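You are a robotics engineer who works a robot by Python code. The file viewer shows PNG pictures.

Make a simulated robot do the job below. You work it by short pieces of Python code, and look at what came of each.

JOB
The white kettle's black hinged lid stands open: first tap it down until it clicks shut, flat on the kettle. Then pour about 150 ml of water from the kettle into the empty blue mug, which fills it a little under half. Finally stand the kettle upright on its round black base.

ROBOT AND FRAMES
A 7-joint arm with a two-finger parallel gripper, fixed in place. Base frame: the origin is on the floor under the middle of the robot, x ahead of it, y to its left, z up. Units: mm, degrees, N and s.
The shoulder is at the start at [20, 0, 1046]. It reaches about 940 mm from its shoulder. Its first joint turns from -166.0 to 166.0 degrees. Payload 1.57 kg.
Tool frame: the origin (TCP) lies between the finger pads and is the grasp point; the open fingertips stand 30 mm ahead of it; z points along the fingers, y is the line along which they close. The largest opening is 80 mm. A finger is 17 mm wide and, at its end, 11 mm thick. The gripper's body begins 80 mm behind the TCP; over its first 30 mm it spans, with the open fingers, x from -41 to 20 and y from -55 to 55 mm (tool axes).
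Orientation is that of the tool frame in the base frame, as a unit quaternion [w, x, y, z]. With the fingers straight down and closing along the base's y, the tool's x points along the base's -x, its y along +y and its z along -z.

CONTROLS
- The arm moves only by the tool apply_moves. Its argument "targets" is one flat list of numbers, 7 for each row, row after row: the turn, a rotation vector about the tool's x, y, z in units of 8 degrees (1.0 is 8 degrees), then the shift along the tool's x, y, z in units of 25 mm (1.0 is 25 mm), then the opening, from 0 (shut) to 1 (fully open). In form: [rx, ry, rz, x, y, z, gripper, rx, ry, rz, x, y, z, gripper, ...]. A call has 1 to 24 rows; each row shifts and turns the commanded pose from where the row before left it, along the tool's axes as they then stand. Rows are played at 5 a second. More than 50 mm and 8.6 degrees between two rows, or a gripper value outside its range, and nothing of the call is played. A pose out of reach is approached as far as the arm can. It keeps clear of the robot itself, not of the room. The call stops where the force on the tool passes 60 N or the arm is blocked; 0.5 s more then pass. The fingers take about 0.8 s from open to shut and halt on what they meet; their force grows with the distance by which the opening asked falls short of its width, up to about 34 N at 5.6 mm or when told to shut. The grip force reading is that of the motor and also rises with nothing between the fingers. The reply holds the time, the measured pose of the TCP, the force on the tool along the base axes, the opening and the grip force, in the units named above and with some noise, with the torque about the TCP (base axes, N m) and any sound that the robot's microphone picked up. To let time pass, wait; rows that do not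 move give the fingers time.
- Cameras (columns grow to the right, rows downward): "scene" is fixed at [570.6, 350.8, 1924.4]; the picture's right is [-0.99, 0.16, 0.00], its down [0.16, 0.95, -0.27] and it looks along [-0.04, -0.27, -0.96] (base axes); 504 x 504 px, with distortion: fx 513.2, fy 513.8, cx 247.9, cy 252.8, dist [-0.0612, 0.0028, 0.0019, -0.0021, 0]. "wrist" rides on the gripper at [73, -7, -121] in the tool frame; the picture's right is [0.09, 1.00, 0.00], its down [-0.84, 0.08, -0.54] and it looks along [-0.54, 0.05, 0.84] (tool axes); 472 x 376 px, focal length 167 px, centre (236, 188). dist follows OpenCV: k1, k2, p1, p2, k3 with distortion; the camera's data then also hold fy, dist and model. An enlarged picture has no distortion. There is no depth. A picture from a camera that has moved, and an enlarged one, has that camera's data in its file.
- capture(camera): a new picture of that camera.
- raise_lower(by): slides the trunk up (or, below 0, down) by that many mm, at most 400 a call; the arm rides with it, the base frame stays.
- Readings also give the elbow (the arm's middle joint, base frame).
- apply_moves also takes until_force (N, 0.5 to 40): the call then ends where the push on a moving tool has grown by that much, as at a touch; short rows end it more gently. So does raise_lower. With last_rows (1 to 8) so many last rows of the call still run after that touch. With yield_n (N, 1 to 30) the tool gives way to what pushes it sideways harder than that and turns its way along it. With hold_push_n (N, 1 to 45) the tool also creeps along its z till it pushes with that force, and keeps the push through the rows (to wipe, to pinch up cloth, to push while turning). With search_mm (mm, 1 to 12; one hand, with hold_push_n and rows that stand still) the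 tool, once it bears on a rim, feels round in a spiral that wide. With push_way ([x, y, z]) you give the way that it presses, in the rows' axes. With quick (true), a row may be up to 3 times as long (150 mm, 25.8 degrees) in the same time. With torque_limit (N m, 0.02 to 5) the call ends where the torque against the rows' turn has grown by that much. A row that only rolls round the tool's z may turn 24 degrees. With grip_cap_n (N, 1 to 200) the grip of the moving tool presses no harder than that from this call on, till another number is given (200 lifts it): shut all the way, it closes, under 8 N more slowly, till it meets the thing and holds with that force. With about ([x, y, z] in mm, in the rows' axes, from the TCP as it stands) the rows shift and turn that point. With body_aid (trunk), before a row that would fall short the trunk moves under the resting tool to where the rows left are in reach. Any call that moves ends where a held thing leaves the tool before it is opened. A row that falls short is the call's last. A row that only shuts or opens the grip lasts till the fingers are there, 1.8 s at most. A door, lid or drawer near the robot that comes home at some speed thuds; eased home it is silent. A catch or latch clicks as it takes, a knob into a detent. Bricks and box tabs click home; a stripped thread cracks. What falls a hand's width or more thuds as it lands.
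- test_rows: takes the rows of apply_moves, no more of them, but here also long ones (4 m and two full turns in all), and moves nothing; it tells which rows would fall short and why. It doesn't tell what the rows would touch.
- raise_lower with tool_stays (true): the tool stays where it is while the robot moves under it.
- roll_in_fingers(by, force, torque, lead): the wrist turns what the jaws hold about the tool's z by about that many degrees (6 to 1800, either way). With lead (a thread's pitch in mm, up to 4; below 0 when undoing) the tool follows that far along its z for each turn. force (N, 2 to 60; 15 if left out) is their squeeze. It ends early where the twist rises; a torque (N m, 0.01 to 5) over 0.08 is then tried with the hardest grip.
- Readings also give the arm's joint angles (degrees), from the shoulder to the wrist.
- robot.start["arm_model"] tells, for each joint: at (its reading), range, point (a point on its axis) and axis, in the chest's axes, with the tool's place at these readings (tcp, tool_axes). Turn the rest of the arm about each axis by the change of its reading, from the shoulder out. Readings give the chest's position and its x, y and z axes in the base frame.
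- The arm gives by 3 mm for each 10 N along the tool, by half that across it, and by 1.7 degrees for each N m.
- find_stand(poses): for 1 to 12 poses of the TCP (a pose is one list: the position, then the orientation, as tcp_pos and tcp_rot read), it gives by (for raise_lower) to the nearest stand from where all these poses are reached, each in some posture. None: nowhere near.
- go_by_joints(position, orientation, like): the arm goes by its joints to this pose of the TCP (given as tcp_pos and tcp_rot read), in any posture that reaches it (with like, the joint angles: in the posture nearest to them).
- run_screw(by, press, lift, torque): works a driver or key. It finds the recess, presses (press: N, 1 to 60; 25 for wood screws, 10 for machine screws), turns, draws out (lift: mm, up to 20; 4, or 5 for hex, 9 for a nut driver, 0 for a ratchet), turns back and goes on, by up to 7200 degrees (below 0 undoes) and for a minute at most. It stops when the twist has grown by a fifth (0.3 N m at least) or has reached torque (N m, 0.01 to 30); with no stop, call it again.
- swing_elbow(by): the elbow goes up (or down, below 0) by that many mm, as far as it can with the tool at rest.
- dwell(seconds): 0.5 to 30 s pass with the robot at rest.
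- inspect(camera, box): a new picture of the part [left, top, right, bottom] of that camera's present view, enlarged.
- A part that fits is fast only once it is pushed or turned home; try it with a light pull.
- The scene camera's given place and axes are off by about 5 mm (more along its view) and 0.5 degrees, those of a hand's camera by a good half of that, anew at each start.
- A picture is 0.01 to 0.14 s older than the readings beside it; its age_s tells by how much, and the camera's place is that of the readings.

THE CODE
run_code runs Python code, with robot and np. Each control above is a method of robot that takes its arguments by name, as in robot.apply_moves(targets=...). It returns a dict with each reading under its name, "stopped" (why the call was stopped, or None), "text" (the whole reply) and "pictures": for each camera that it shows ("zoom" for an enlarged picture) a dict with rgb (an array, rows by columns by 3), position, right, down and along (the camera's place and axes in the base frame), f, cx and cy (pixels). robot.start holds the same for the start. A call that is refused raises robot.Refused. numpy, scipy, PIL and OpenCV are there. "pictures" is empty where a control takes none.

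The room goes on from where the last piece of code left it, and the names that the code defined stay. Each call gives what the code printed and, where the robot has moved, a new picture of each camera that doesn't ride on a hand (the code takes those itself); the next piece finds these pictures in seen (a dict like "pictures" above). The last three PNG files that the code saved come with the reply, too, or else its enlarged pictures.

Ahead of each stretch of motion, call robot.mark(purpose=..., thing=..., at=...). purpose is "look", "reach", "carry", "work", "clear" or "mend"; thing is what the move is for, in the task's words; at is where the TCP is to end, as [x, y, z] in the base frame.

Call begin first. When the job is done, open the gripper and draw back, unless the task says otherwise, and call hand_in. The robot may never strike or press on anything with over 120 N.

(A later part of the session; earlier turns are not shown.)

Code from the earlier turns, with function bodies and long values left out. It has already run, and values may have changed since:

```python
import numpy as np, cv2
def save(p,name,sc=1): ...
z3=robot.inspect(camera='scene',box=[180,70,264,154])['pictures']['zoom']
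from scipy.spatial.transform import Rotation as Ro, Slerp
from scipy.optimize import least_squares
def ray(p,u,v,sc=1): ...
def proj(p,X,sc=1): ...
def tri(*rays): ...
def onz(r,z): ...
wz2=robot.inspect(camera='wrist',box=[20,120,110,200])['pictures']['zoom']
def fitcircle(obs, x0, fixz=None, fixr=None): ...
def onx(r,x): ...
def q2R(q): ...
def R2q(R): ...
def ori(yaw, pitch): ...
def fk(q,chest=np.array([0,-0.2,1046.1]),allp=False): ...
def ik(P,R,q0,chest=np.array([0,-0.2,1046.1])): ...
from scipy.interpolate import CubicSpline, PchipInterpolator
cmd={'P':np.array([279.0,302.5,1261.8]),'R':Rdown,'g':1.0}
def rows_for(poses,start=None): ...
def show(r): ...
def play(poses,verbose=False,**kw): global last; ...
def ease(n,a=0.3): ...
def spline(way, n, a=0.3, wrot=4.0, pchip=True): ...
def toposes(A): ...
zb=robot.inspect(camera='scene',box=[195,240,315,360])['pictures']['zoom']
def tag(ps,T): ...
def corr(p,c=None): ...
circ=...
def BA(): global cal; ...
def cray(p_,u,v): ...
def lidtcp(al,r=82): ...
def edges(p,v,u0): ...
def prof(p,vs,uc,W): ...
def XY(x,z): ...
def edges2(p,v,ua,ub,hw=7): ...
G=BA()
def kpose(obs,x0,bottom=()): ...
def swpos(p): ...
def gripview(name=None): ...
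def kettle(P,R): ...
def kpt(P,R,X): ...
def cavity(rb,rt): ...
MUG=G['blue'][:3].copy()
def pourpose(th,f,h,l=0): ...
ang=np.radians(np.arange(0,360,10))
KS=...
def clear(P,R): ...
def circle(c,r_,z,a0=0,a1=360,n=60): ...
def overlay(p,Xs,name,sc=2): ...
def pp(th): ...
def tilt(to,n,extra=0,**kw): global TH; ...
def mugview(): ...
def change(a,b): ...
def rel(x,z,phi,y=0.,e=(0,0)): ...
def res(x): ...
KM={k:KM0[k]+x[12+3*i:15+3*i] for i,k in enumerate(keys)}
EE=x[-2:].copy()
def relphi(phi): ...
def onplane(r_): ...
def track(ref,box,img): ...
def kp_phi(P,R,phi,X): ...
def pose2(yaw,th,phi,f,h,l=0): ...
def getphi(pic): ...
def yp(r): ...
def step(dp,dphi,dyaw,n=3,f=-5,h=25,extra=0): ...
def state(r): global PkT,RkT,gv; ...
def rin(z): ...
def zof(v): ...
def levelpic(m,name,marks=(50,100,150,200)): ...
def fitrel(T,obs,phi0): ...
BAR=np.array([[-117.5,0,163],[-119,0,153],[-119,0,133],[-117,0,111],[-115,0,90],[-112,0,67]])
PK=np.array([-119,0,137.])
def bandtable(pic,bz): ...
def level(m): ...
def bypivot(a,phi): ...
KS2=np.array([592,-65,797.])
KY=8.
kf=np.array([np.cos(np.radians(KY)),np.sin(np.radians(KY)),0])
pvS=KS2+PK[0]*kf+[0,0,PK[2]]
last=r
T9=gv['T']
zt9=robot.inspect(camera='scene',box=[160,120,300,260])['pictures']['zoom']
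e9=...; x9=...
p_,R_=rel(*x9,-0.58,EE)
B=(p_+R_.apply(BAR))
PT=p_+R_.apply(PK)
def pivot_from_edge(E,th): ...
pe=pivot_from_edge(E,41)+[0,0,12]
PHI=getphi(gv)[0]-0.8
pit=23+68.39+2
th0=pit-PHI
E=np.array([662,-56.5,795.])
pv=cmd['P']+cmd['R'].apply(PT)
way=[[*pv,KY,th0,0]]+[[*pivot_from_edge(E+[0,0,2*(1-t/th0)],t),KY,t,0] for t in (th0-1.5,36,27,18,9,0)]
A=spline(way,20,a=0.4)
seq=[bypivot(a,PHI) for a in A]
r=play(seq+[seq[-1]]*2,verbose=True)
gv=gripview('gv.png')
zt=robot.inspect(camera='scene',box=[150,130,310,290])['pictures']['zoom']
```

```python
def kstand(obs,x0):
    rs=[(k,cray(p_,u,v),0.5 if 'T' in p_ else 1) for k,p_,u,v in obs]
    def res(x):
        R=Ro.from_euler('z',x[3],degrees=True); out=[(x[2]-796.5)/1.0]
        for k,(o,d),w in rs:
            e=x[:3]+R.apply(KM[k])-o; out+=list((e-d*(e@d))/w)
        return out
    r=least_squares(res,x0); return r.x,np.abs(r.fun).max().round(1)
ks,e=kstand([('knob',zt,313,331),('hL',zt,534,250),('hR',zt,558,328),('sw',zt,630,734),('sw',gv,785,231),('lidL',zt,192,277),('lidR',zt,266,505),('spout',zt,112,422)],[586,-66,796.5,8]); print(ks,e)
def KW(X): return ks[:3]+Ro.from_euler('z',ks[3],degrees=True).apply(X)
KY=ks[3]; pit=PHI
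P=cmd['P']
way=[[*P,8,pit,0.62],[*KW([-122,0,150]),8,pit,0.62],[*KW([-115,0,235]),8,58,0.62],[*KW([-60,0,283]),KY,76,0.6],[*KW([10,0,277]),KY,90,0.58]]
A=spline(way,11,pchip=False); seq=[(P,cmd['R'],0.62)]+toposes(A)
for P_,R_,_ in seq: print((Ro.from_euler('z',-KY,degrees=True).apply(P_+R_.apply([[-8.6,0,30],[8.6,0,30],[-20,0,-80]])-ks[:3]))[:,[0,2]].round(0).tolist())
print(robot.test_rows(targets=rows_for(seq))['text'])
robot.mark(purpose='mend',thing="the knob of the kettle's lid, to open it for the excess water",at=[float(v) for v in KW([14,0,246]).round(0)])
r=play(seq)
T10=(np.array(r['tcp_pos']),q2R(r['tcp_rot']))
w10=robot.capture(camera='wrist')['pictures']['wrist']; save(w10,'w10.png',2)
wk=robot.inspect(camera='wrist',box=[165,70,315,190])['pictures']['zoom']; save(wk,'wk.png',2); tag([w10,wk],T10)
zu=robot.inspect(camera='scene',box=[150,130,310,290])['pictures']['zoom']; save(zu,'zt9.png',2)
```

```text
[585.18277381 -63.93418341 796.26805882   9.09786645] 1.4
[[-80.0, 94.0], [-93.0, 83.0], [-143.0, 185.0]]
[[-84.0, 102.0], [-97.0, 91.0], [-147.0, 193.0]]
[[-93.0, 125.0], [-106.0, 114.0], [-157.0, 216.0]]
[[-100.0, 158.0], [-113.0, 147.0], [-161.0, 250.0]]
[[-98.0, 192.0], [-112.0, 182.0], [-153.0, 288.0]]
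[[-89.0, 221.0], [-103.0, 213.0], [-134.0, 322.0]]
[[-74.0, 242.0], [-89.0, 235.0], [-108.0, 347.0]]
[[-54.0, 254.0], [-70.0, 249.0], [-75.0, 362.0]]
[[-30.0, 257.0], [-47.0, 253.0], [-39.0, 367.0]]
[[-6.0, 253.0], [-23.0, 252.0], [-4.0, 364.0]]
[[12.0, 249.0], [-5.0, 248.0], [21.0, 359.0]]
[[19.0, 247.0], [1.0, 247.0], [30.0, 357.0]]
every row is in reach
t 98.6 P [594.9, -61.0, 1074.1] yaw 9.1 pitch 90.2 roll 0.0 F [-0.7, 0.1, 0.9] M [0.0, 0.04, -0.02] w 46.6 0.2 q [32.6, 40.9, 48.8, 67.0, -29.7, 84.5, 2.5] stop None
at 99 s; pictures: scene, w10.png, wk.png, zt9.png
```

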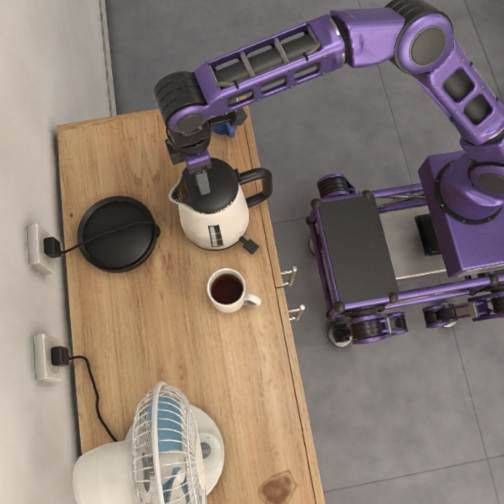

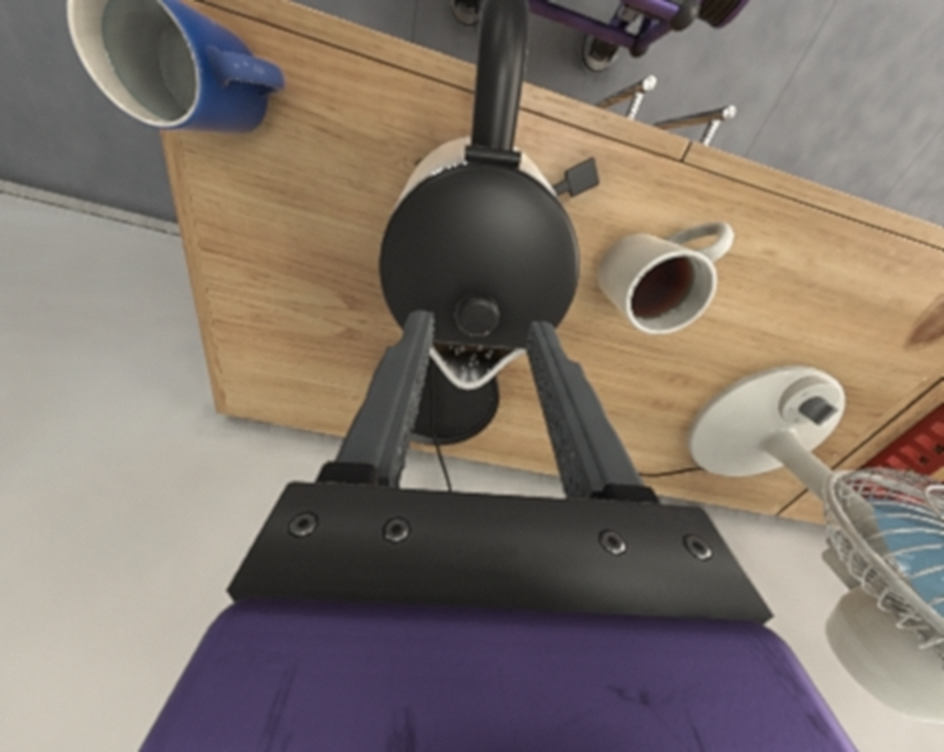

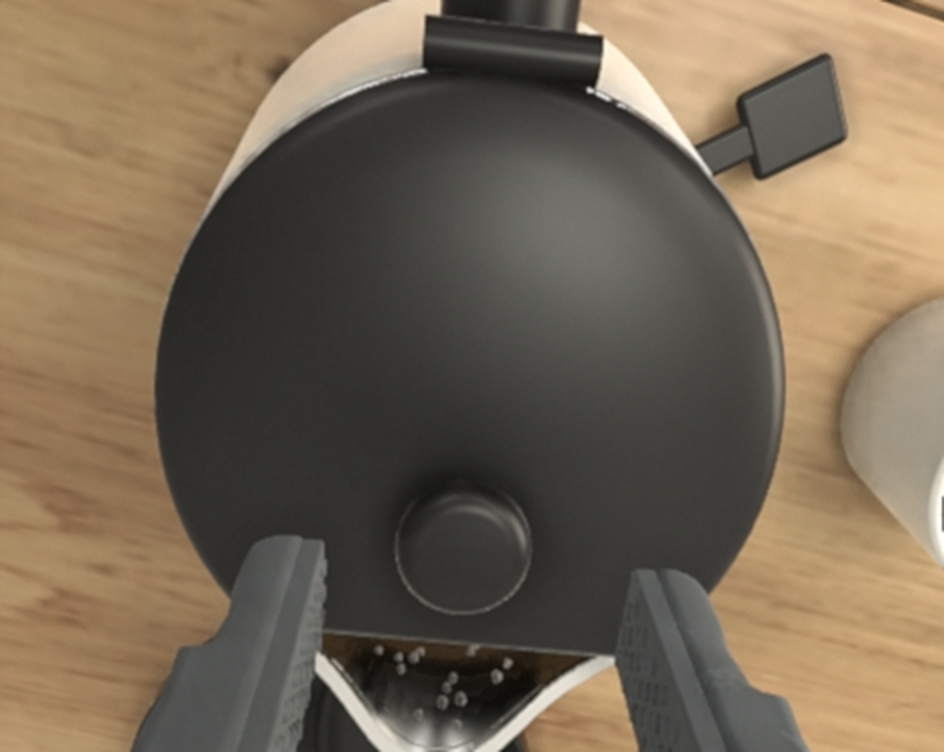

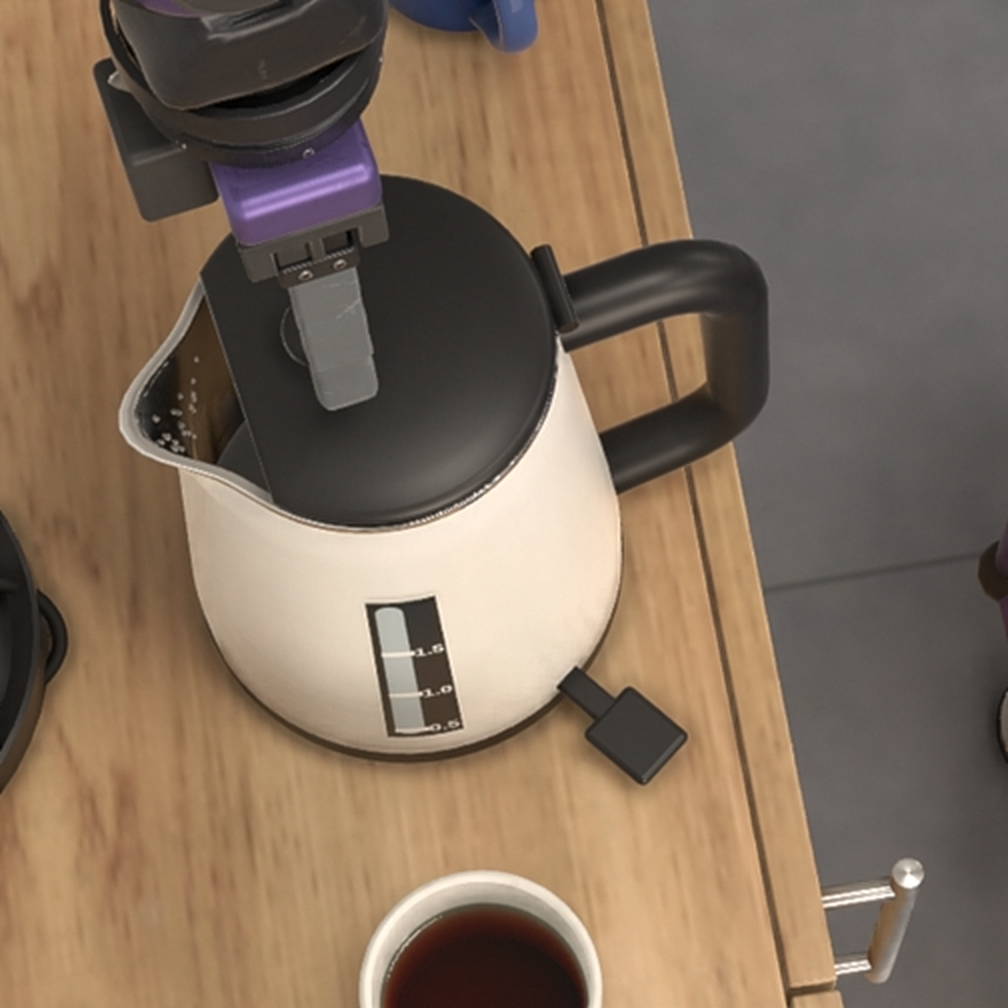

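```python
wm=robot.inspect(camera='wrist',box=[30,0,150,96])['pictures']['zoom']; tag([wm],T10)
ks,e=kstand([('knob',wk,463,548),('hL',zu,541,249),('hR',zu,567,327),('hL',wk,424,42),('hR',wk,601,62),('sw',zu,636,733),('sw',wk,793,117),('lidL',zu,200,275),('lidR',zu,273,503),('spout',zu,120,420)],ks); print(ks,e)
KY=ks[3]; print('knob',KW(KM['knob']),onz(cray(wk,463,548),1019))
HK=np.array([-61,0,200.3]); kn=np.array([74.8,0,22.0])
def knobpose(al,pitch,g=0):
    a=np.radians(al); X=KW(HK+[kn[0]*np.cos(a)-kn[2]*np.sin(a),0,kn[0]*np.sin(a)+kn[2]*np.cos(a)]); R=ori(KY,pitch)
    return X-R.apply([0,0,23.5]),R,g
Pk=knobpose(0,90)[0]; print(Pk)
robot.mark(purpose='mend',thing="the knob of the kettle's lid, to open it for the excess water",at=[float(v) for v in Pk.round(0)])
A=spline([[*cmd['P'],9.1,90,0.58],[*Pk,KY,90,0.42]],5)
r=play(toposes(A)+[(Pk,ori(KY,90),0)]*2,grip_cap_n=12)
if 20<r['grip_width']<27:
    robot.mark(purpose='mend',thing="open the kettle's lid for the excess water",at=[float(v) for v in knobpose(81,45)[0].round(0)])
    r=play([knobpose(a,90-a*0.55) for a in (1.5,3,4.5,6,8)],until_force=7,verbose=True)
wl=robot.inspect(camera='wrist',box=[140,40,340,200])['pictures']['zoom']; save(wl,'wk.png',2)
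zv=robot.inspect(camera='scene',box=[150,130,310,290])['pictures']['zoom']; save(zv,'zt9.png',2); save(wm,'wm.png',2)
```

```text
[581.81945246 -63.84894619 796.08332611   9.03642521] 1.7
knob [ 595.50667021  -61.77562664 1020.01245485] [ 595.3  -62.  1019. ]
[ 595.44817638  -61.68148581 1041.88332611]
t 101.5 P [596.3, -61.4, 1042.4] yaw 8.9 pitch 90.4 roll -0.2 F [1.2, -3.3, 0.0] M [0.07, 0.03, 0.05] w 23.0 10.1 q [33.5, 42.2, 49.2, 70.8, -31.3, 80.3, 4.0] stop None
clock: 102.8
tcp_pos: [591.8, -61.2, 1052.2]
tcp_rot: [0.038, -0.08, 0.996, 0.002]
contact_force: [2.4, -1.7, 0.3]
moment: [-0.04, 0.0, 0.03]
grip_width: 23.0
gripper_force: 10.2
joint angles: [37.4, 38.5, 50.9, 76.3, -29.9, 74.4, 3.8]
elbow: [227.7, -124.0, 1313.5]
joints allow a turn about the tool's z of: [190.0, -190.0]
trunk travel left (down, up): [-61.0, 54.0]
chest position: [0.4, -0.7, 1045.2]
chest axes: [[1.0, 0.0, 0.0001], [0.0, 1.0, 0.0001], [-0.0001, -0.0001, 1.0]]
t 102.8 P [591.8, -61.2, 1052.2] yaw 9.2 pitch 85.6 roll -0.1 F [2.4, -1.7, 0.3] M [-0.04, 0.0, 0.03] w 23.0 10.2 q [37.4, 38.5, 50.9, 76.3, -29.9, 74.4, 3.8] stop None
at 103 s; pictures: scene, wk.png, zt9.png, wm.png
```

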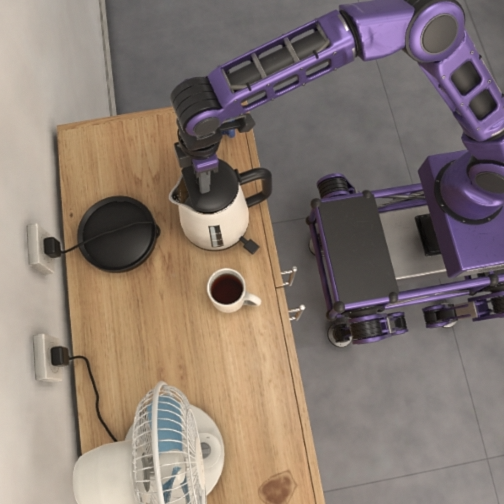

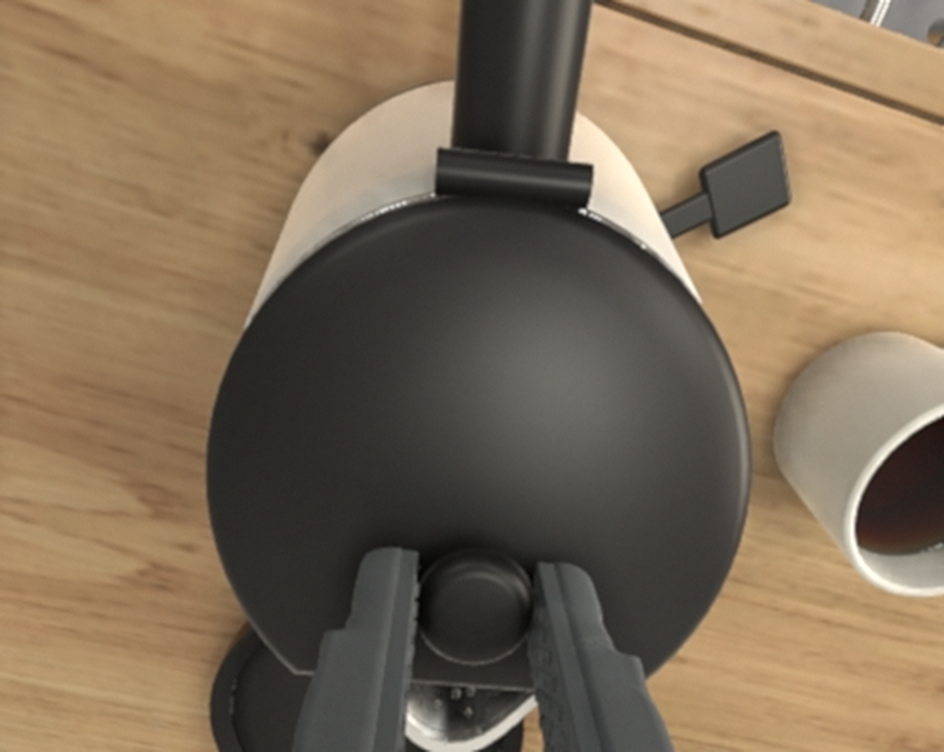

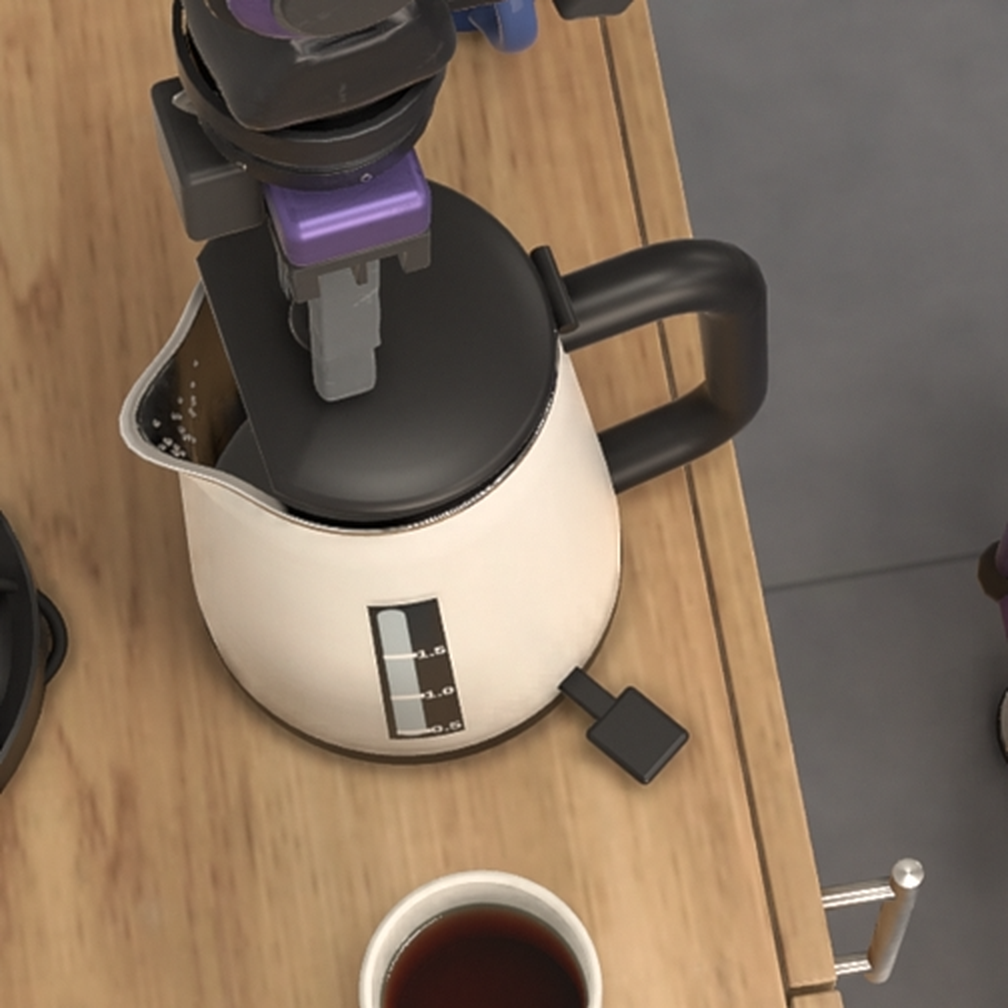

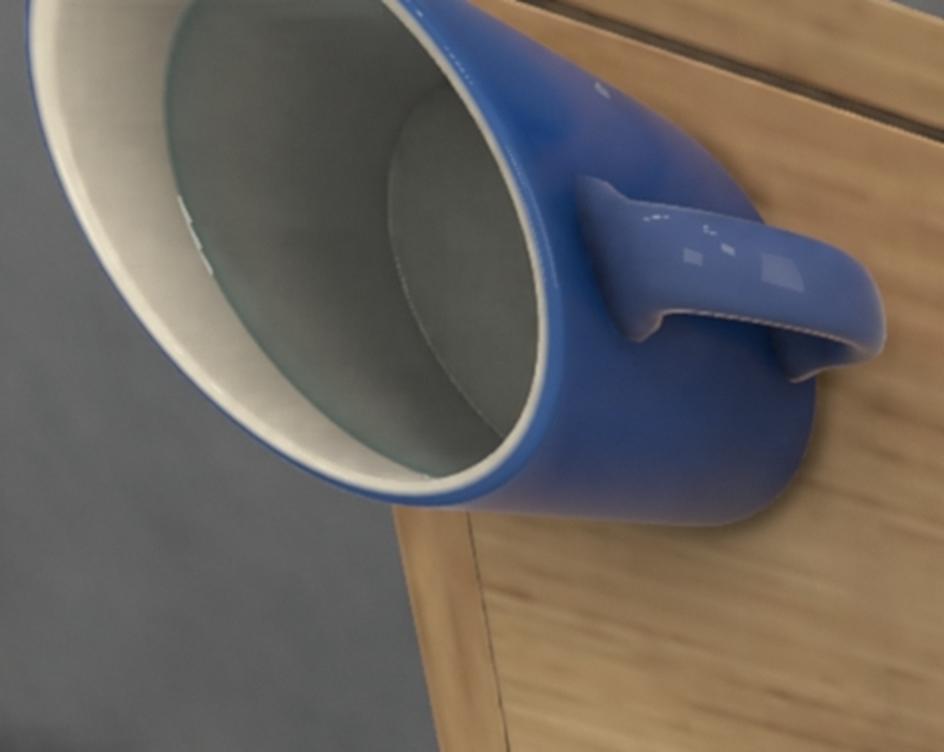

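```python
kn=np.array([75.5,0,22.3])
als=8+(81-8)*ease(13)
r=play([knobpose(a,90-a*0.55) for a in als],verbose=True)
zv=robot.inspect(camera='scene',box=[150,100,330,280])['pictures']['zoom']; save(zv,'zt9.png',2)
w11=robot.capture(camera='wrist')['pictures']['wrist']; save(w11,'w10.png',2); tag([w11],(np.array(r['tcp_pos']),q2R(r['tcp_rot'])))
```

```text
clock: 105.8
tcp_pos: [495.7, -76.9, 1092.9]
tcp_rot: [0.375, -0.072, 0.924, 0.028]
contact_force: [0.9, 0.3, -3.3]
moment: [-0.01, 0.07, -0.03]
grip_width: 23.0
gripper_force: 9.9
joint angles: [112.1, 16.3, 104.2, 124.4, -1.8, 17.6, -20.8]
elbow: [19.2, -96.6, 1395.7]
joints allow a turn about the tool's z of: [50.0, -210.0]
trunk travel left (down, up): [-61.0, 54.0]
chest position: [-0.5, -0.5, 1045.1]
chest axes: [[1.0, 0.0, -0.0003], [0.0, 1.0, 0.0], [0.0003, 0.0, 1.0]]
t 105.8 P [495.7, -76.9, 1092.9] yaw 8.9 pitch 45.8 roll -0.1 F [0.9, 0.3, -3.3] M [-0.01, 0.07, -0.03] w 23.0 9.9 q [112.1, 16.3, 104.2, 124.4, -1.8, 17.6, -20.8] stop None
at 106 s; pictures: scene, zt9.png, w10.png
```

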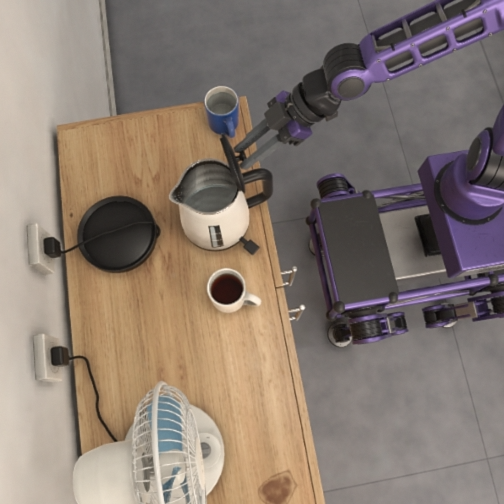

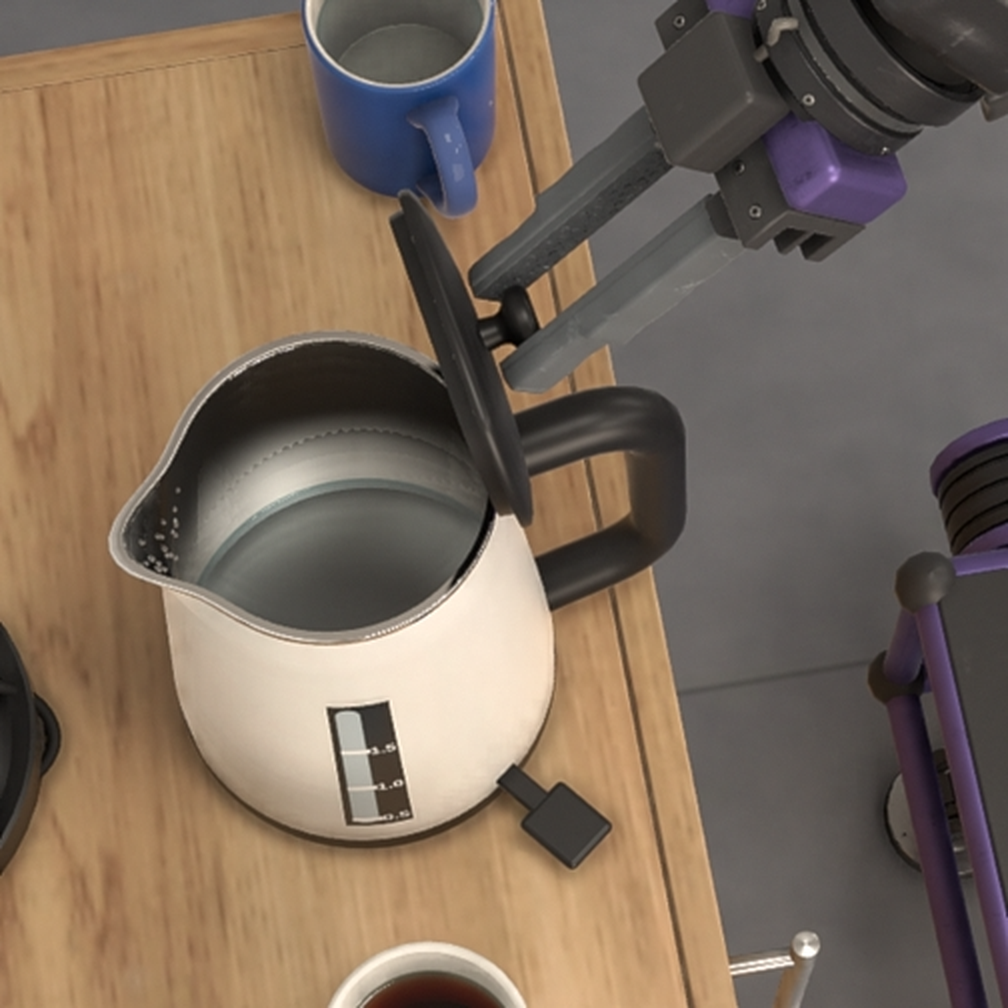

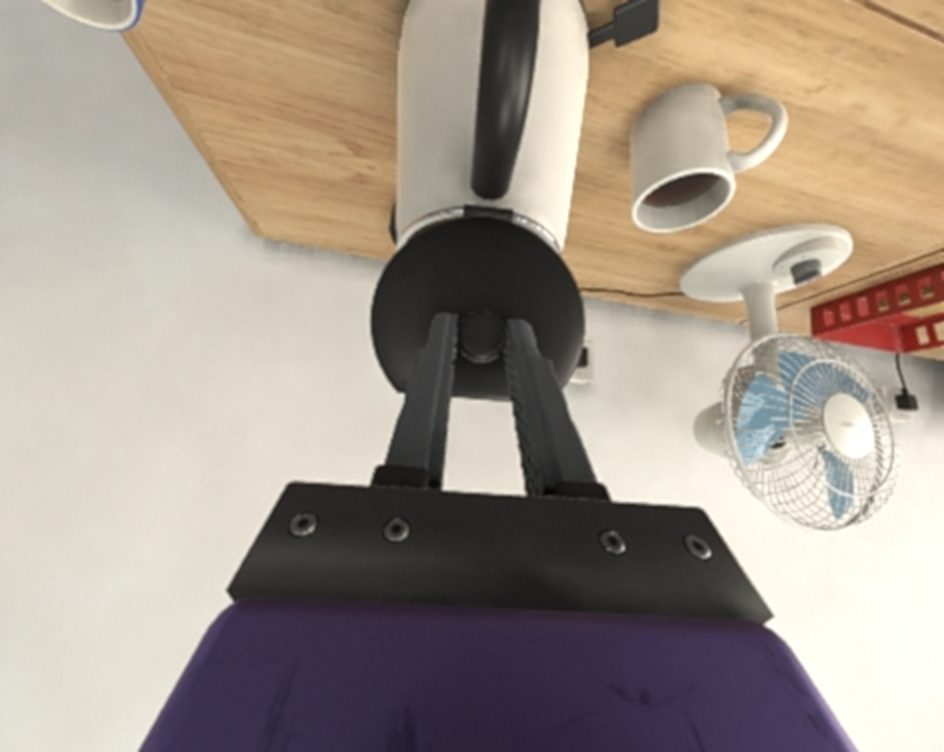

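```python
wn=robot.inspect(camera='wrist',box=[305,35,410,119])['pictures']['zoom']; tag([wn],w11['T']); save(wn,'wn.png',2)
a1=tri(cray(z3,516,610),cray(wm,640,342)); a2=tri(cray(z3,619,567),cray(wm,581,177),cray(wz2,414,438)); a3=tri(cray(z3,533,752),cray(wm,795,381)); print(a1,a2,a3)
print('rim',fitcircle([cray(*o) for o in circ['blue']]+[cray(wm,u,v) for u,v in [(26,40),(60,185),(150,343),(250,440),(350,492),(430,507)]],[524,-314,890,40]))
c=(a1[0]+a2[0])/2-MUG; print('az',np.degrees(np.arctan2(c[1],c[0])))
for az in(100,102,104,106):
    hd=np.array([np.cos(np.radians(az)),np.sin(np.radians(az)),0]); hn=np.array([hd[1],-hd[0],0])
    def hp(r_,off):
        o,d=r_; X=o+d*((MUG-o)@hn+off)/(d@hn)-MUG; return [round(float(X@hd)),round(float(X[2]+890))]
    print(az,[hp(cray(wz2,u,v),0) for u,v in [(440,462),(470,466),(510,455),(550,440),(585,418),(590,395)]])
    print('   lateral',[round(float((onz(cray(z3,u,v),z)-MUG)@hn),1) for u,v,z in [(583,620,876),(608,680,868),(626,750,848),(628,790,830)]],[round(float((onz(cray(wm,u,v),z)-MUG)@hn),1) for u,v,z in [(660,257,876),(760,272,868),(840,295,848)]])
print('width',np.linalg.norm(onz(cray(z3,590,755),848)-onz(cray(z3,661,745),848)))
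```

```text
(array([ 527.4, -283.9,  853. ]), [0.0, 0.0]) (array([ 506.6, -277.8,  873.9]), [0.6, 0.8, 0.3]) (array([ 526.5, -282.3,  798.4]), [0.7, 0.7])
rim (array([ 524.7, -314.6,  890.1,   39.7]), np.float64(0.61))
az 103.05822859225373
100 [[37, 870], [54, 876], [63, 868], [68, 857], [65, 837], [47, 813]]
   lateral [-0.4, -1.9, -3.2, -3.2] [-2.1, -2.6, -3.1]
102 [[42, 873], [60, 881], [70, 874], [76, 863], [72, 844], [52, 818]]
   lateral [1.3, 0.2, -0.9, -1.1] [-0.4, -0.4, -0.7]
104 [[47, 878], [68, 887], [79, 882], [85, 872], [82, 852], [59, 824]]
   lateral [3.0, 2.2, 1.3, 1.1] [1.4, 1.8, 1.7]
106 [[55, 884], [78, 896], [90, 892], [97, 883], [93, 863], [68, 832]]
   lateral [4.7, 4.3, 3.5, 3.3] [3.1, 4.1, 4.1]
width 14.203168660548886
at 106 s; pictures: wn.png
```

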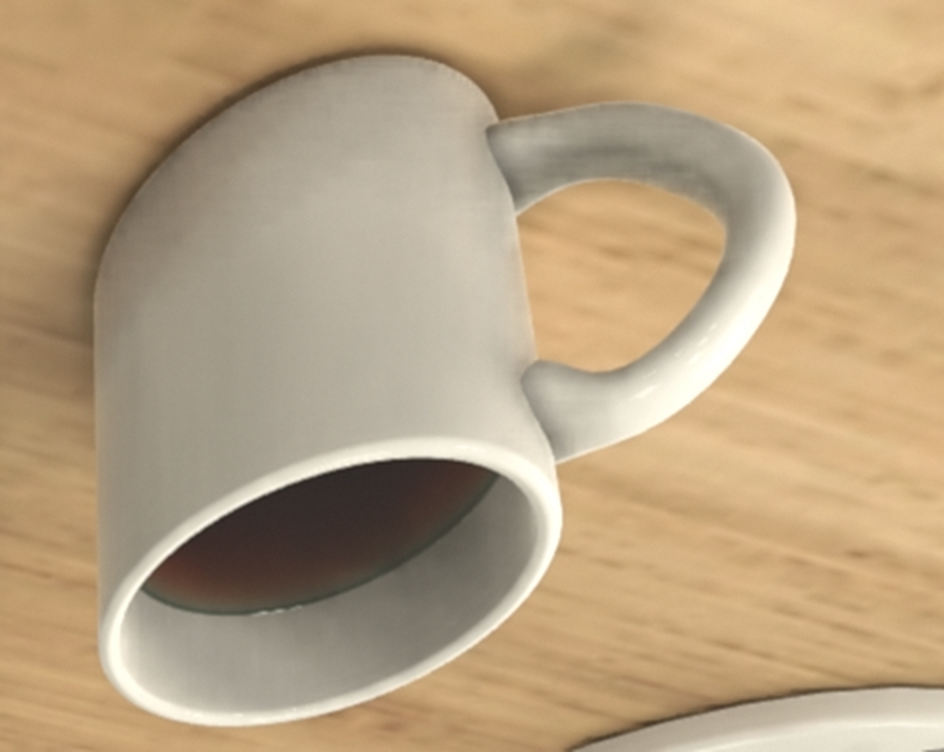

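```python
MUG=np.array([524.7,-314.5,890.]); AZ=102.5; hd=np.array([np.cos(np.radians(AZ)),np.sin(np.radians(AZ)),0]); MY=AZ-180
WM=G['white'][:3]; t=onz(cray(zb,545,525),848)-WM; azw=np.arctan2(t[1],t[0]); d_=np.array([np.cos(azw),np.sin(azw),0]); n_=np.array([d_[1],-d_[0],0])
for u,v in [(560,412),(620,408),(680,370),(735,300),(760,225),(730,165),(640,140),(570,148),(510,165)]:
    o,d=cray(wn,u,v); X=o+d*((WM-o)@n_)/(d@n_)-WM; print(round(X@d_),round(X[2]+890),end='; ')
PG=MUG+60*hd; print(PG)
way=[[*cmd['P'],KY,90-81*.55,0.55],[468,-98,1100,3,50,0.55],[482,-195,1048,-42,75,0.52],[508,-250,972,-73,88,0.5],[*PG[:2],926,MY,90,0.5]]
A=spline(way,17,pchip=True); seq=[(cmd['P'],cmd['R'],0.55)]*2+toposes(A)
print(np.abs(np.array(rows_for(seq)).reshape(-1,7)).max(0)); print(robot.test_rows(targets=rows_for(seq))['text'])
robot.mark(purpose='mend',thing="the blue mug's handle, to pour the excess back into the kettle",at=[float(PG[0]),float(PG[1]),842.])
r=play(seq,grip_cap_n=200)
T12=(np.array(r['tcp_pos']),q2R(r['tcp_rot']))
w12=robot.capture(camera='wrist')['pictures']['wrist']; save(w12,'w10.png',2)
wo=robot.inspect(camera='wrist',box=[175,105,305,209])['pictures']['zoom']; save(wo,'wk.png',2); tag([w12,wo],T12)
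```

```text
41 875; 49 880; 58 878; 66 869; 70 857; 68 841; 57 825; 47 818; 38 814; [ 511.71362316 -255.92223957  890.        ]
[0.47071185 0.52660303 0.96094097 0.49164401 0.6308241  0.88392971
 0.55      ]
every row is in reach
Traceback (most recent call last):
  File "code48", line 10, in <module>
    r=play(seq,grip_cap_n=200)
  File "code7", line 16, in play
    r=robot.apply_moves(targets=rows_for(poses),**kw); last=r
Refused: row 9 steps farther than a row can; nothing moved
at 106 s; pictures: scene
```

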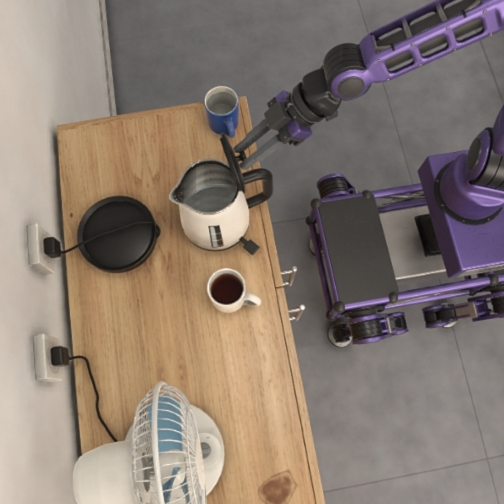

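```python
PG=MUG+58*hd; way[-1]=[*PG[:2],926,MY,90,0.5]
A=spline(way,19,pchip=True); seq=[(cmd['P'],cmd['R'],0.55)]*2+toposes(A)
robot.mark(purpose='mend',thing="the blue mug's handle, to pour the excess back into the kettle",at=[float(PG[0]),float(PG[1]),845.])
r=play(seq,grip_cap_n=200)
T12=(np.array(r['tcp_pos']),q2R(r['tcp_rot']))
w12=robot.capture(camera='wrist')['pictures']['wrist']; save(w12,'w10.png',2)
wo=robot.inspect(camera='wrist',box=[175,115,305,219])['pictures']['zoom']; save(wo,'wk.png',2); tag([w12,wo],T12)
```

```text
t 111.1 P [512.3, -257.0, 926.2] yaw -77.7 pitch 89.9 roll -0.2 F [-0.3, 0.0, -0.7] M [-0.01, 0.01, 0.02] w 41.3 0.0 q [54.2, 42.8, 40.5, 86.8, -30.3, 61.7, 70.9] stop None
at 111 s; pictures: scene, w10.png, wk.png
```

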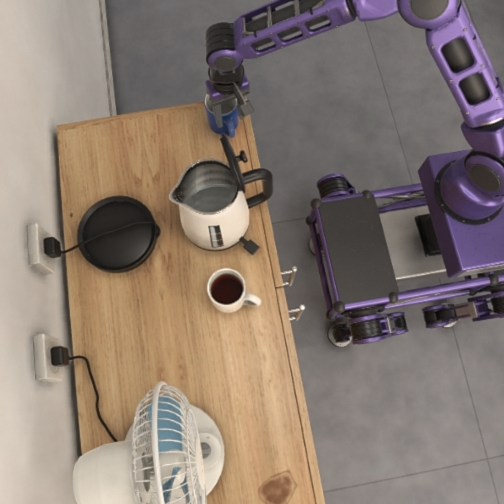

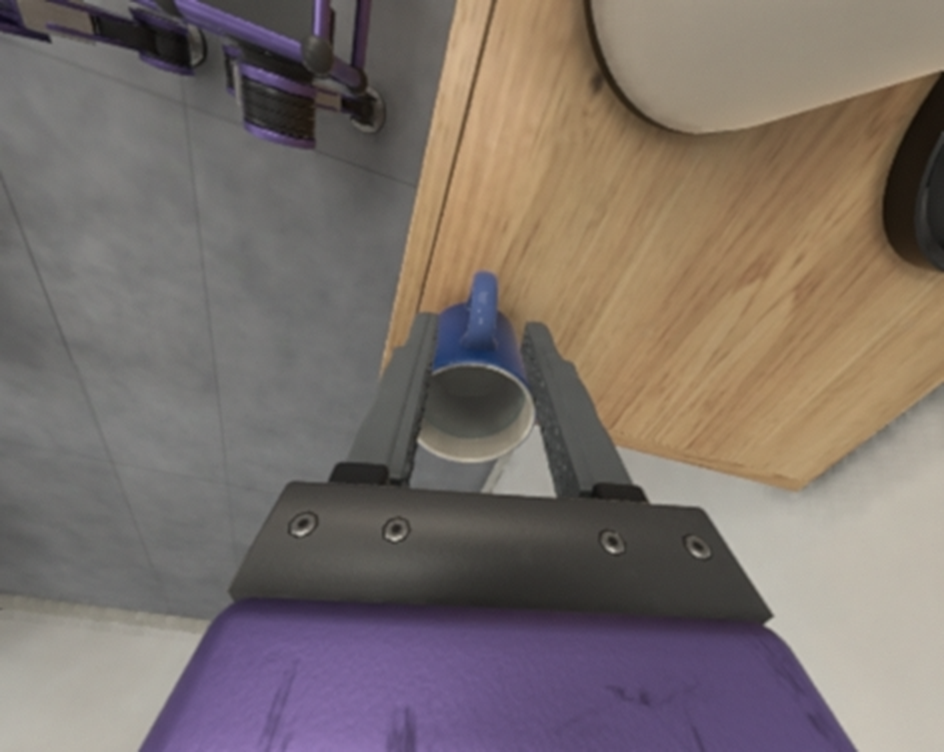

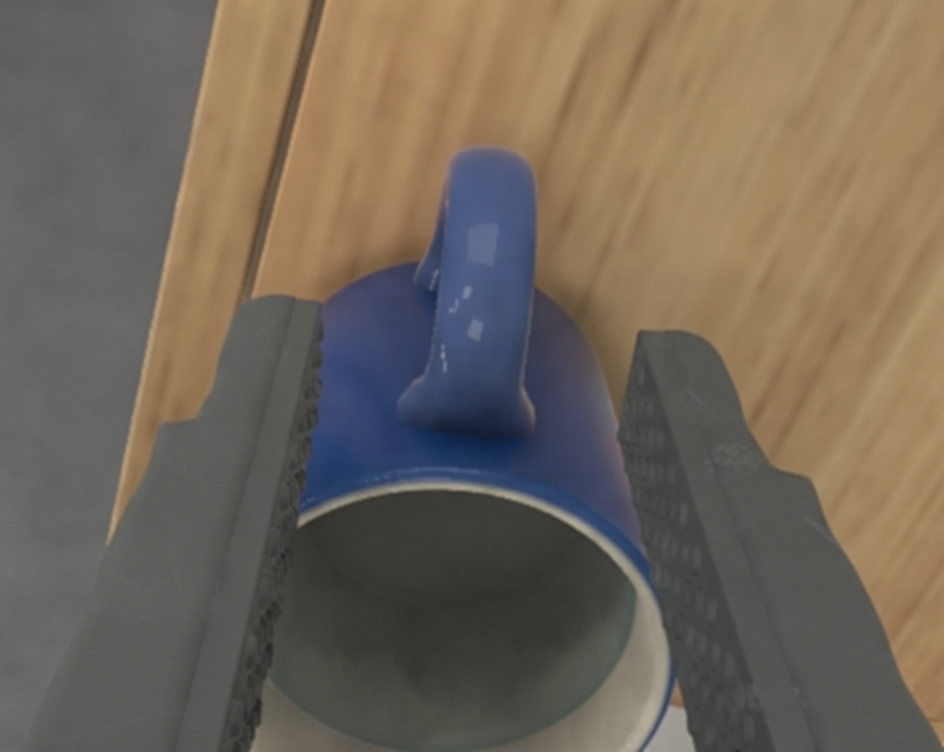

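```python
hn=np.array([hd[1],-hd[0],0])
lat=[float((onz(cray(wo,u,v),z)-MUG)@hn) for u,v,z in [(492,200,850),(485,280,872),(478,350,879)]]; print('lateral',np.round(lat,1))
print('rim',fitcircle([cray(wo,u,v) for u,v in [(440,489),(360,500),(520,503),(600,547),(650,615)]]+[cray(w12,u,v) for u,v in [(470,457),(510,447)]],[524,-314,890,36],fixz=890))
PG=MUG+58*hd+np.clip(np.mean(lat),-2,2)*hn; PG[2]=844
A=spline([[*cmd['P'],MY,90,0.5],[*PG,MY,90,0.38]],7)
r=play(toposes(A)+[(PG,ori(MY,90),0)]*2,verbose=True)
MV=[150,110,340,262]
def mv(name):
    p=robot.inspect(camera='wrist',box=MV)['pictures']['zoom']; tag([p],(np.array(last['tcp_pos']),q2R(last['tcp_rot']))); save(p,name,2); return p
mg0=mv('mg0.png')
if 9<r['grip_width']<20:
    robot.mark(purpose='mend',thing="carry the blue mug over the open kettle",at=[float(PG[0])+4,float(PG[1])+1,872.])
    A=spline([[*PG,MY,90,0],[*(PG+[4,1,28]),MY,89.5,0]],5)
    r=play(toposes(A)+[toposes(A)[-1]]*3,verbose=True); mg1=mv('mg1.png')
```

```text
lateral [1.9 0.8 0.5]
rim (array([ 524.5, -313. ,  890. ,   35.4]), np.float64(0.27))
clock: 113.6
tcp_pos: [513.1, -256.9, 846.0]
tcp_rot: [-0.002, 0.627, 0.779, 0.001]
contact_force: [0.3, -1.6, 1.0]
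mean force: [-0.01, -1.3, -0.18]
moment: [0.04, -0.01, -0.02]
grip_width: 15.0
gripper_force: 33.8
joint angles: [52.7, 50.1, 37.9, 89.0, -35.9, 53.6, 74.7]
elbow: [216.7, -222.0, 1258.8]
joints allow a turn about the tool's z of: [160.0, -260.0]
trunk travel left (down, up): [-61.0, 54.0]
chest position: [0.8, 0.0, 1046.0]
chest axes: [[1.0, 0.0, 0.0], [0.0, 1.0, 0.0001], [0.0, -0.0001, 1.0]]
t 113.6 P [513.1, -256.9, 846.0] yaw -77.7 pitch 90.3 roll -0.1 F [0.3, -1.6, 1.0] M [0.04, -0.01, -0.02] w 15.0 33.8 q [52.7, 50.1, 37.9, 89.0, -35.9, 53.6, 74.7] stop None
clock: 115.9
tcp_pos: [518.5, -257.2, 873.4]
tcp_rot: [0.003, 0.627, 0.779, -0.004]
contact_force: [-0.1, -0.2, -5.6]
mean force: [-0.09, 0.11, -5.47]
moment: [0.29, 0.03, 0.03]
grip_width: 14.3
gripper_force: 33.9
joint angles: [52.4, 47.7, 38.5, 88.0, -34.3, 56.1, 73.9]
elbow: [212.1, -213.9, 1268.6]
joints allow a turn about the tool's z of: [160.0, -260.0]
trunk travel left (down, up): [-61.0, 54.0]
chest position: [1.1, -0.1, 1045.9]
chest axes: [[1.0, 0.0, -0.0004], [0.0, 1.0, 0.0003], [0.0004, -0.0003, 1.0]]
t 115.9 P [518.5, -257.2, 873.4] yaw -77.7 pitch 89.4 roll -0.1 F [-0.1, -0.2, -5.6] M [0.29, 0.03, 0.03] w 14.3 33.9 q [52.4, 47.7, 38.5, 88.0, -34.3, 56.1, 73.9] stop None
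at 116 s; pictures: scene, mg0.png, mg1.png
```

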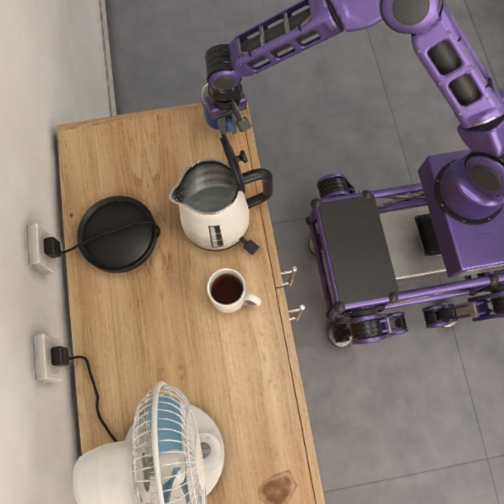

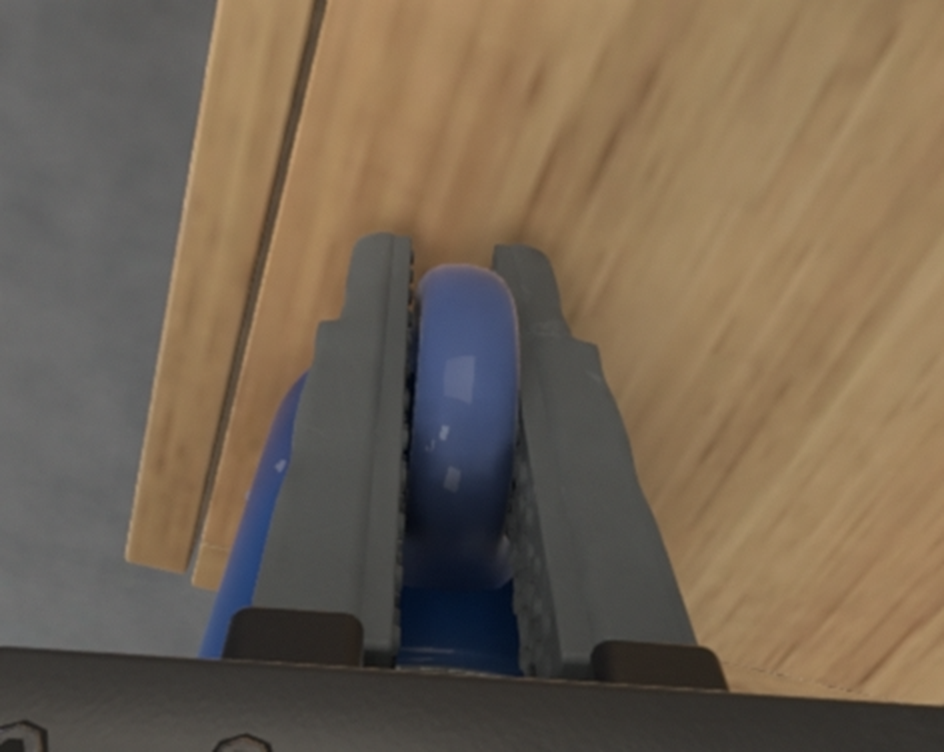

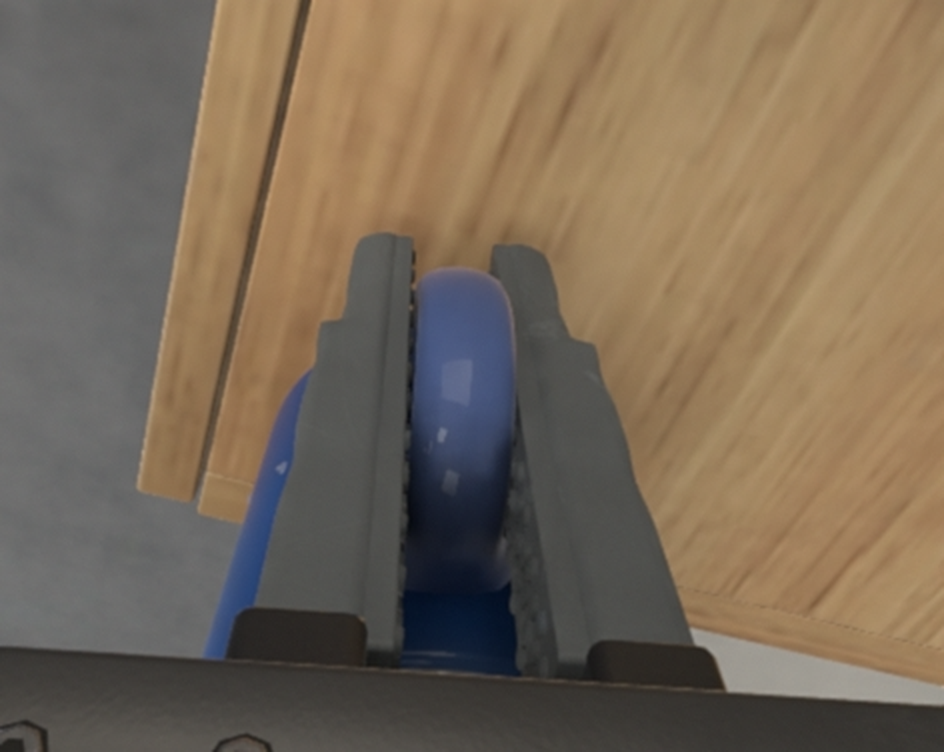

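```python
RIMT=np.array([-58.7,0,-44.]); LIPT=RIMT+[-39.7,0,0]
gm=np.mgrid[-36:36.1:1.,-36:36.1:1.,803:890:1.].reshape(3,-1).T; gm=gm[np.hypot(gm[:,0],gm[:,1])<rin(gm[:,2])]
print([(th,int(((-gm[:,0]*np.sin(np.radians(th))+(gm[:,2]-890)*np.cos(np.radians(th)))<-36.2*np.sin(np.radians(th))).sum()/1000)) for th in range(25,80,5)])
PY=KY-90; pf=np.array([np.cos(np.radians(PY)),np.sin(np.radians(PY)),0]); OC=KW([14,0,200])
uI=PchipInterpolator([0,12,28,45,80],[-4,-2,2,10,10]); 
def mugpose(th):
    t=np.radians(th); u=float(uI(th)); h=13+min(93.5*np.cos(t),(u+62)/max(np.tan(t),1e-3)+4); R=ori(PY,90+th-0.3)
    return OC+u*pf+[0,0,h]-R.apply(LIPT),R,0
MS=np.array([RIMT+[40*np.cos(a),40*np.sin(a),z] for a in ang for z in np.linspace(0,94,13)])
HS=np.array([[x,y,z] for x in(-20,20) for y in(-48,0,48) for z in(-80,-120)]+[[x,y,z] for x in(-58,) for y in(-20,20) for z in(-95,-130)]+[[x,y,z] for x in(60,105) for y in(-30,15) for z in(-110,-150)]+[[x,y,30] for x in(-9,9) for y in(-19,19)])
LID=np.array([HK+[r_*np.cos(1.43)+d*np.sin(1.43),y,r_*np.sin(1.43)] for r_ in range(0,106,5) for y in np.linspace(-1,1,21)*np.sqrt(max(60**2-(r_-60)**2,0)) for d in(5,-8)])
HD=np.array([[x,y,z] for x in range(-132,-60,8) for y in(-12,12) for z in(40,120,192)])
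OB=KW(np.vstack([KS,HD])); LB=KW(LID)
from scipy.spatial import cKDTree
tb,tl=cKDTree(OB),cKDTree(LB)
def mclear(P,R):
    X=P+R.apply(MS); Y=P+R.apply(HS); return [int(t_.query(Z)[0].min()) for Z in(X,Y) for t_ in(tb,tl)]
Pe,Re,_=mugpose(12)
wayM=[[*cmd['P'],MY,89.5,0],[560,-264,965,MY,89.5,0],[608,-240,1055,-79,90,0],[610,-150,1084,-80.5,92,0],[*Pe,PY,101.7,0]]
A=spline(wayM,24,a=0.35,pchip=False); seq=toposes(A)
for a,(P,R,_) in zip(A,seq): print(a[:5].round(0).tolist(),mclear(P,R))
for th in range(20,76,8): print(th,mugpose(th)[0].round(0),mclear(*mugpose(th)[:2]))
print(robot.test_rows(targets=rows_for(seq))['text'])
print(robot.test_rows(targets=rows_for(seq[1::2]+[mugpose(t) for t in range(18,78,6)]))['text'])
```

```text
[(25, 276), (30, 260), (35, 242), (40, 222), (45, 198), (50, 172), (55, 141), (60, 111), (65, 83), (70, 58), (75, 37)]
[518.0, -257.0, 874.0, -77.0, 89.0] [138, 183, 51, 29]
[521.0, -258.0, 881.0, -77.0, 89.0] [138, 180, 51, 26]
[526.0, -259.0, 893.0, -77.0, 89.0] [140, 175, 50, 23]
[533.0, -261.0, 908.0, -77.0, 89.0] [142, 169, 52, 22]
[541.0, -262.0, 927.0, -77.0, 89.0] [145, 164, 60, 25]
[552.0, -264.0, 949.0, -77.0, 89.0] [147, 159, 74, 26]
[565.0, -264.0, 974.0, -78.0, 90.0] [150, 156, 95, 33]
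[579.0, -263.0, 1001.0, -78.0, 90.0] [152, 155, 118, 48]
[593.0, -257.0, 1026.0, -78.0, 90.0] [150, 154, 123, 59]
[605.0, -246.0, 1048.0, -79.0, 90.0] [143, 147, 117, 69]
[611.0, -228.0, 1064.0, -79.0, 90.0] [127, 133, 106, 78]
[613.0, -203.0, 1075.0, -80.0, 91.0] [105, 112, 89, 83]
[612.0, -174.0, 1081.0, -80.0, 91.0] [80, 87, 71, 60]
[609.0, -144.0, 1085.0, -81.0, 92.0] [56, 62, 60, 44]
[606.0, -114.0, 1087.0, -81.0, 93.0] [41, 40, 60, 43]
[602.0, -86.0, 1087.0, -81.0, 94.0] [38, 26, 61, 44]
[598.0, -59.0, 1087.0, -81.0, 96.0] [34, 19, 64, 44]
[593.0, -34.0, 1085.0, -81.0, 97.0] [27, 17, 60, 44]
[589.0, -11.0, 1083.0, -81.0, 98.0] [26, 17, 56, 44]
[586.0, 8.0, 1081.0, -81.0, 99.0] [24, 16, 54, 44]
[583.0, 24.0, 1080.0, -81.0, 100.0] [21, 16, 57, 49]
[581.0, 35.0, 1078.0, -81.0, 101.0] [18, 15, 62, 55]
[579.0, 42.0, 1078.0, -81.0, 102.0] [16, 15, 66, 60]
[579.0, 44.0, 1077.0, -81.0, 102.0] [15, 15, 67, 60]
20 [ 579.   45. 1089.] [16, 15, 79, 61]
28 [ 579.   43. 1098.] [15, 15, 88, 61]
36 [ 580.   36. 1106.] [13, 15, 95, 59]
44 [ 581.   29. 1113.] [12, 15, 100, 53]
52 [ 582.   23. 1117.] [13, 15, 104, 46]
60 [ 583.   15. 1117.] [16, 16, 106, 38]
68 [ 585.    6. 1117.] [17, 18, 102, 29]
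every row is in reach
every row is in reach
at 116 s; pictures: scene
```

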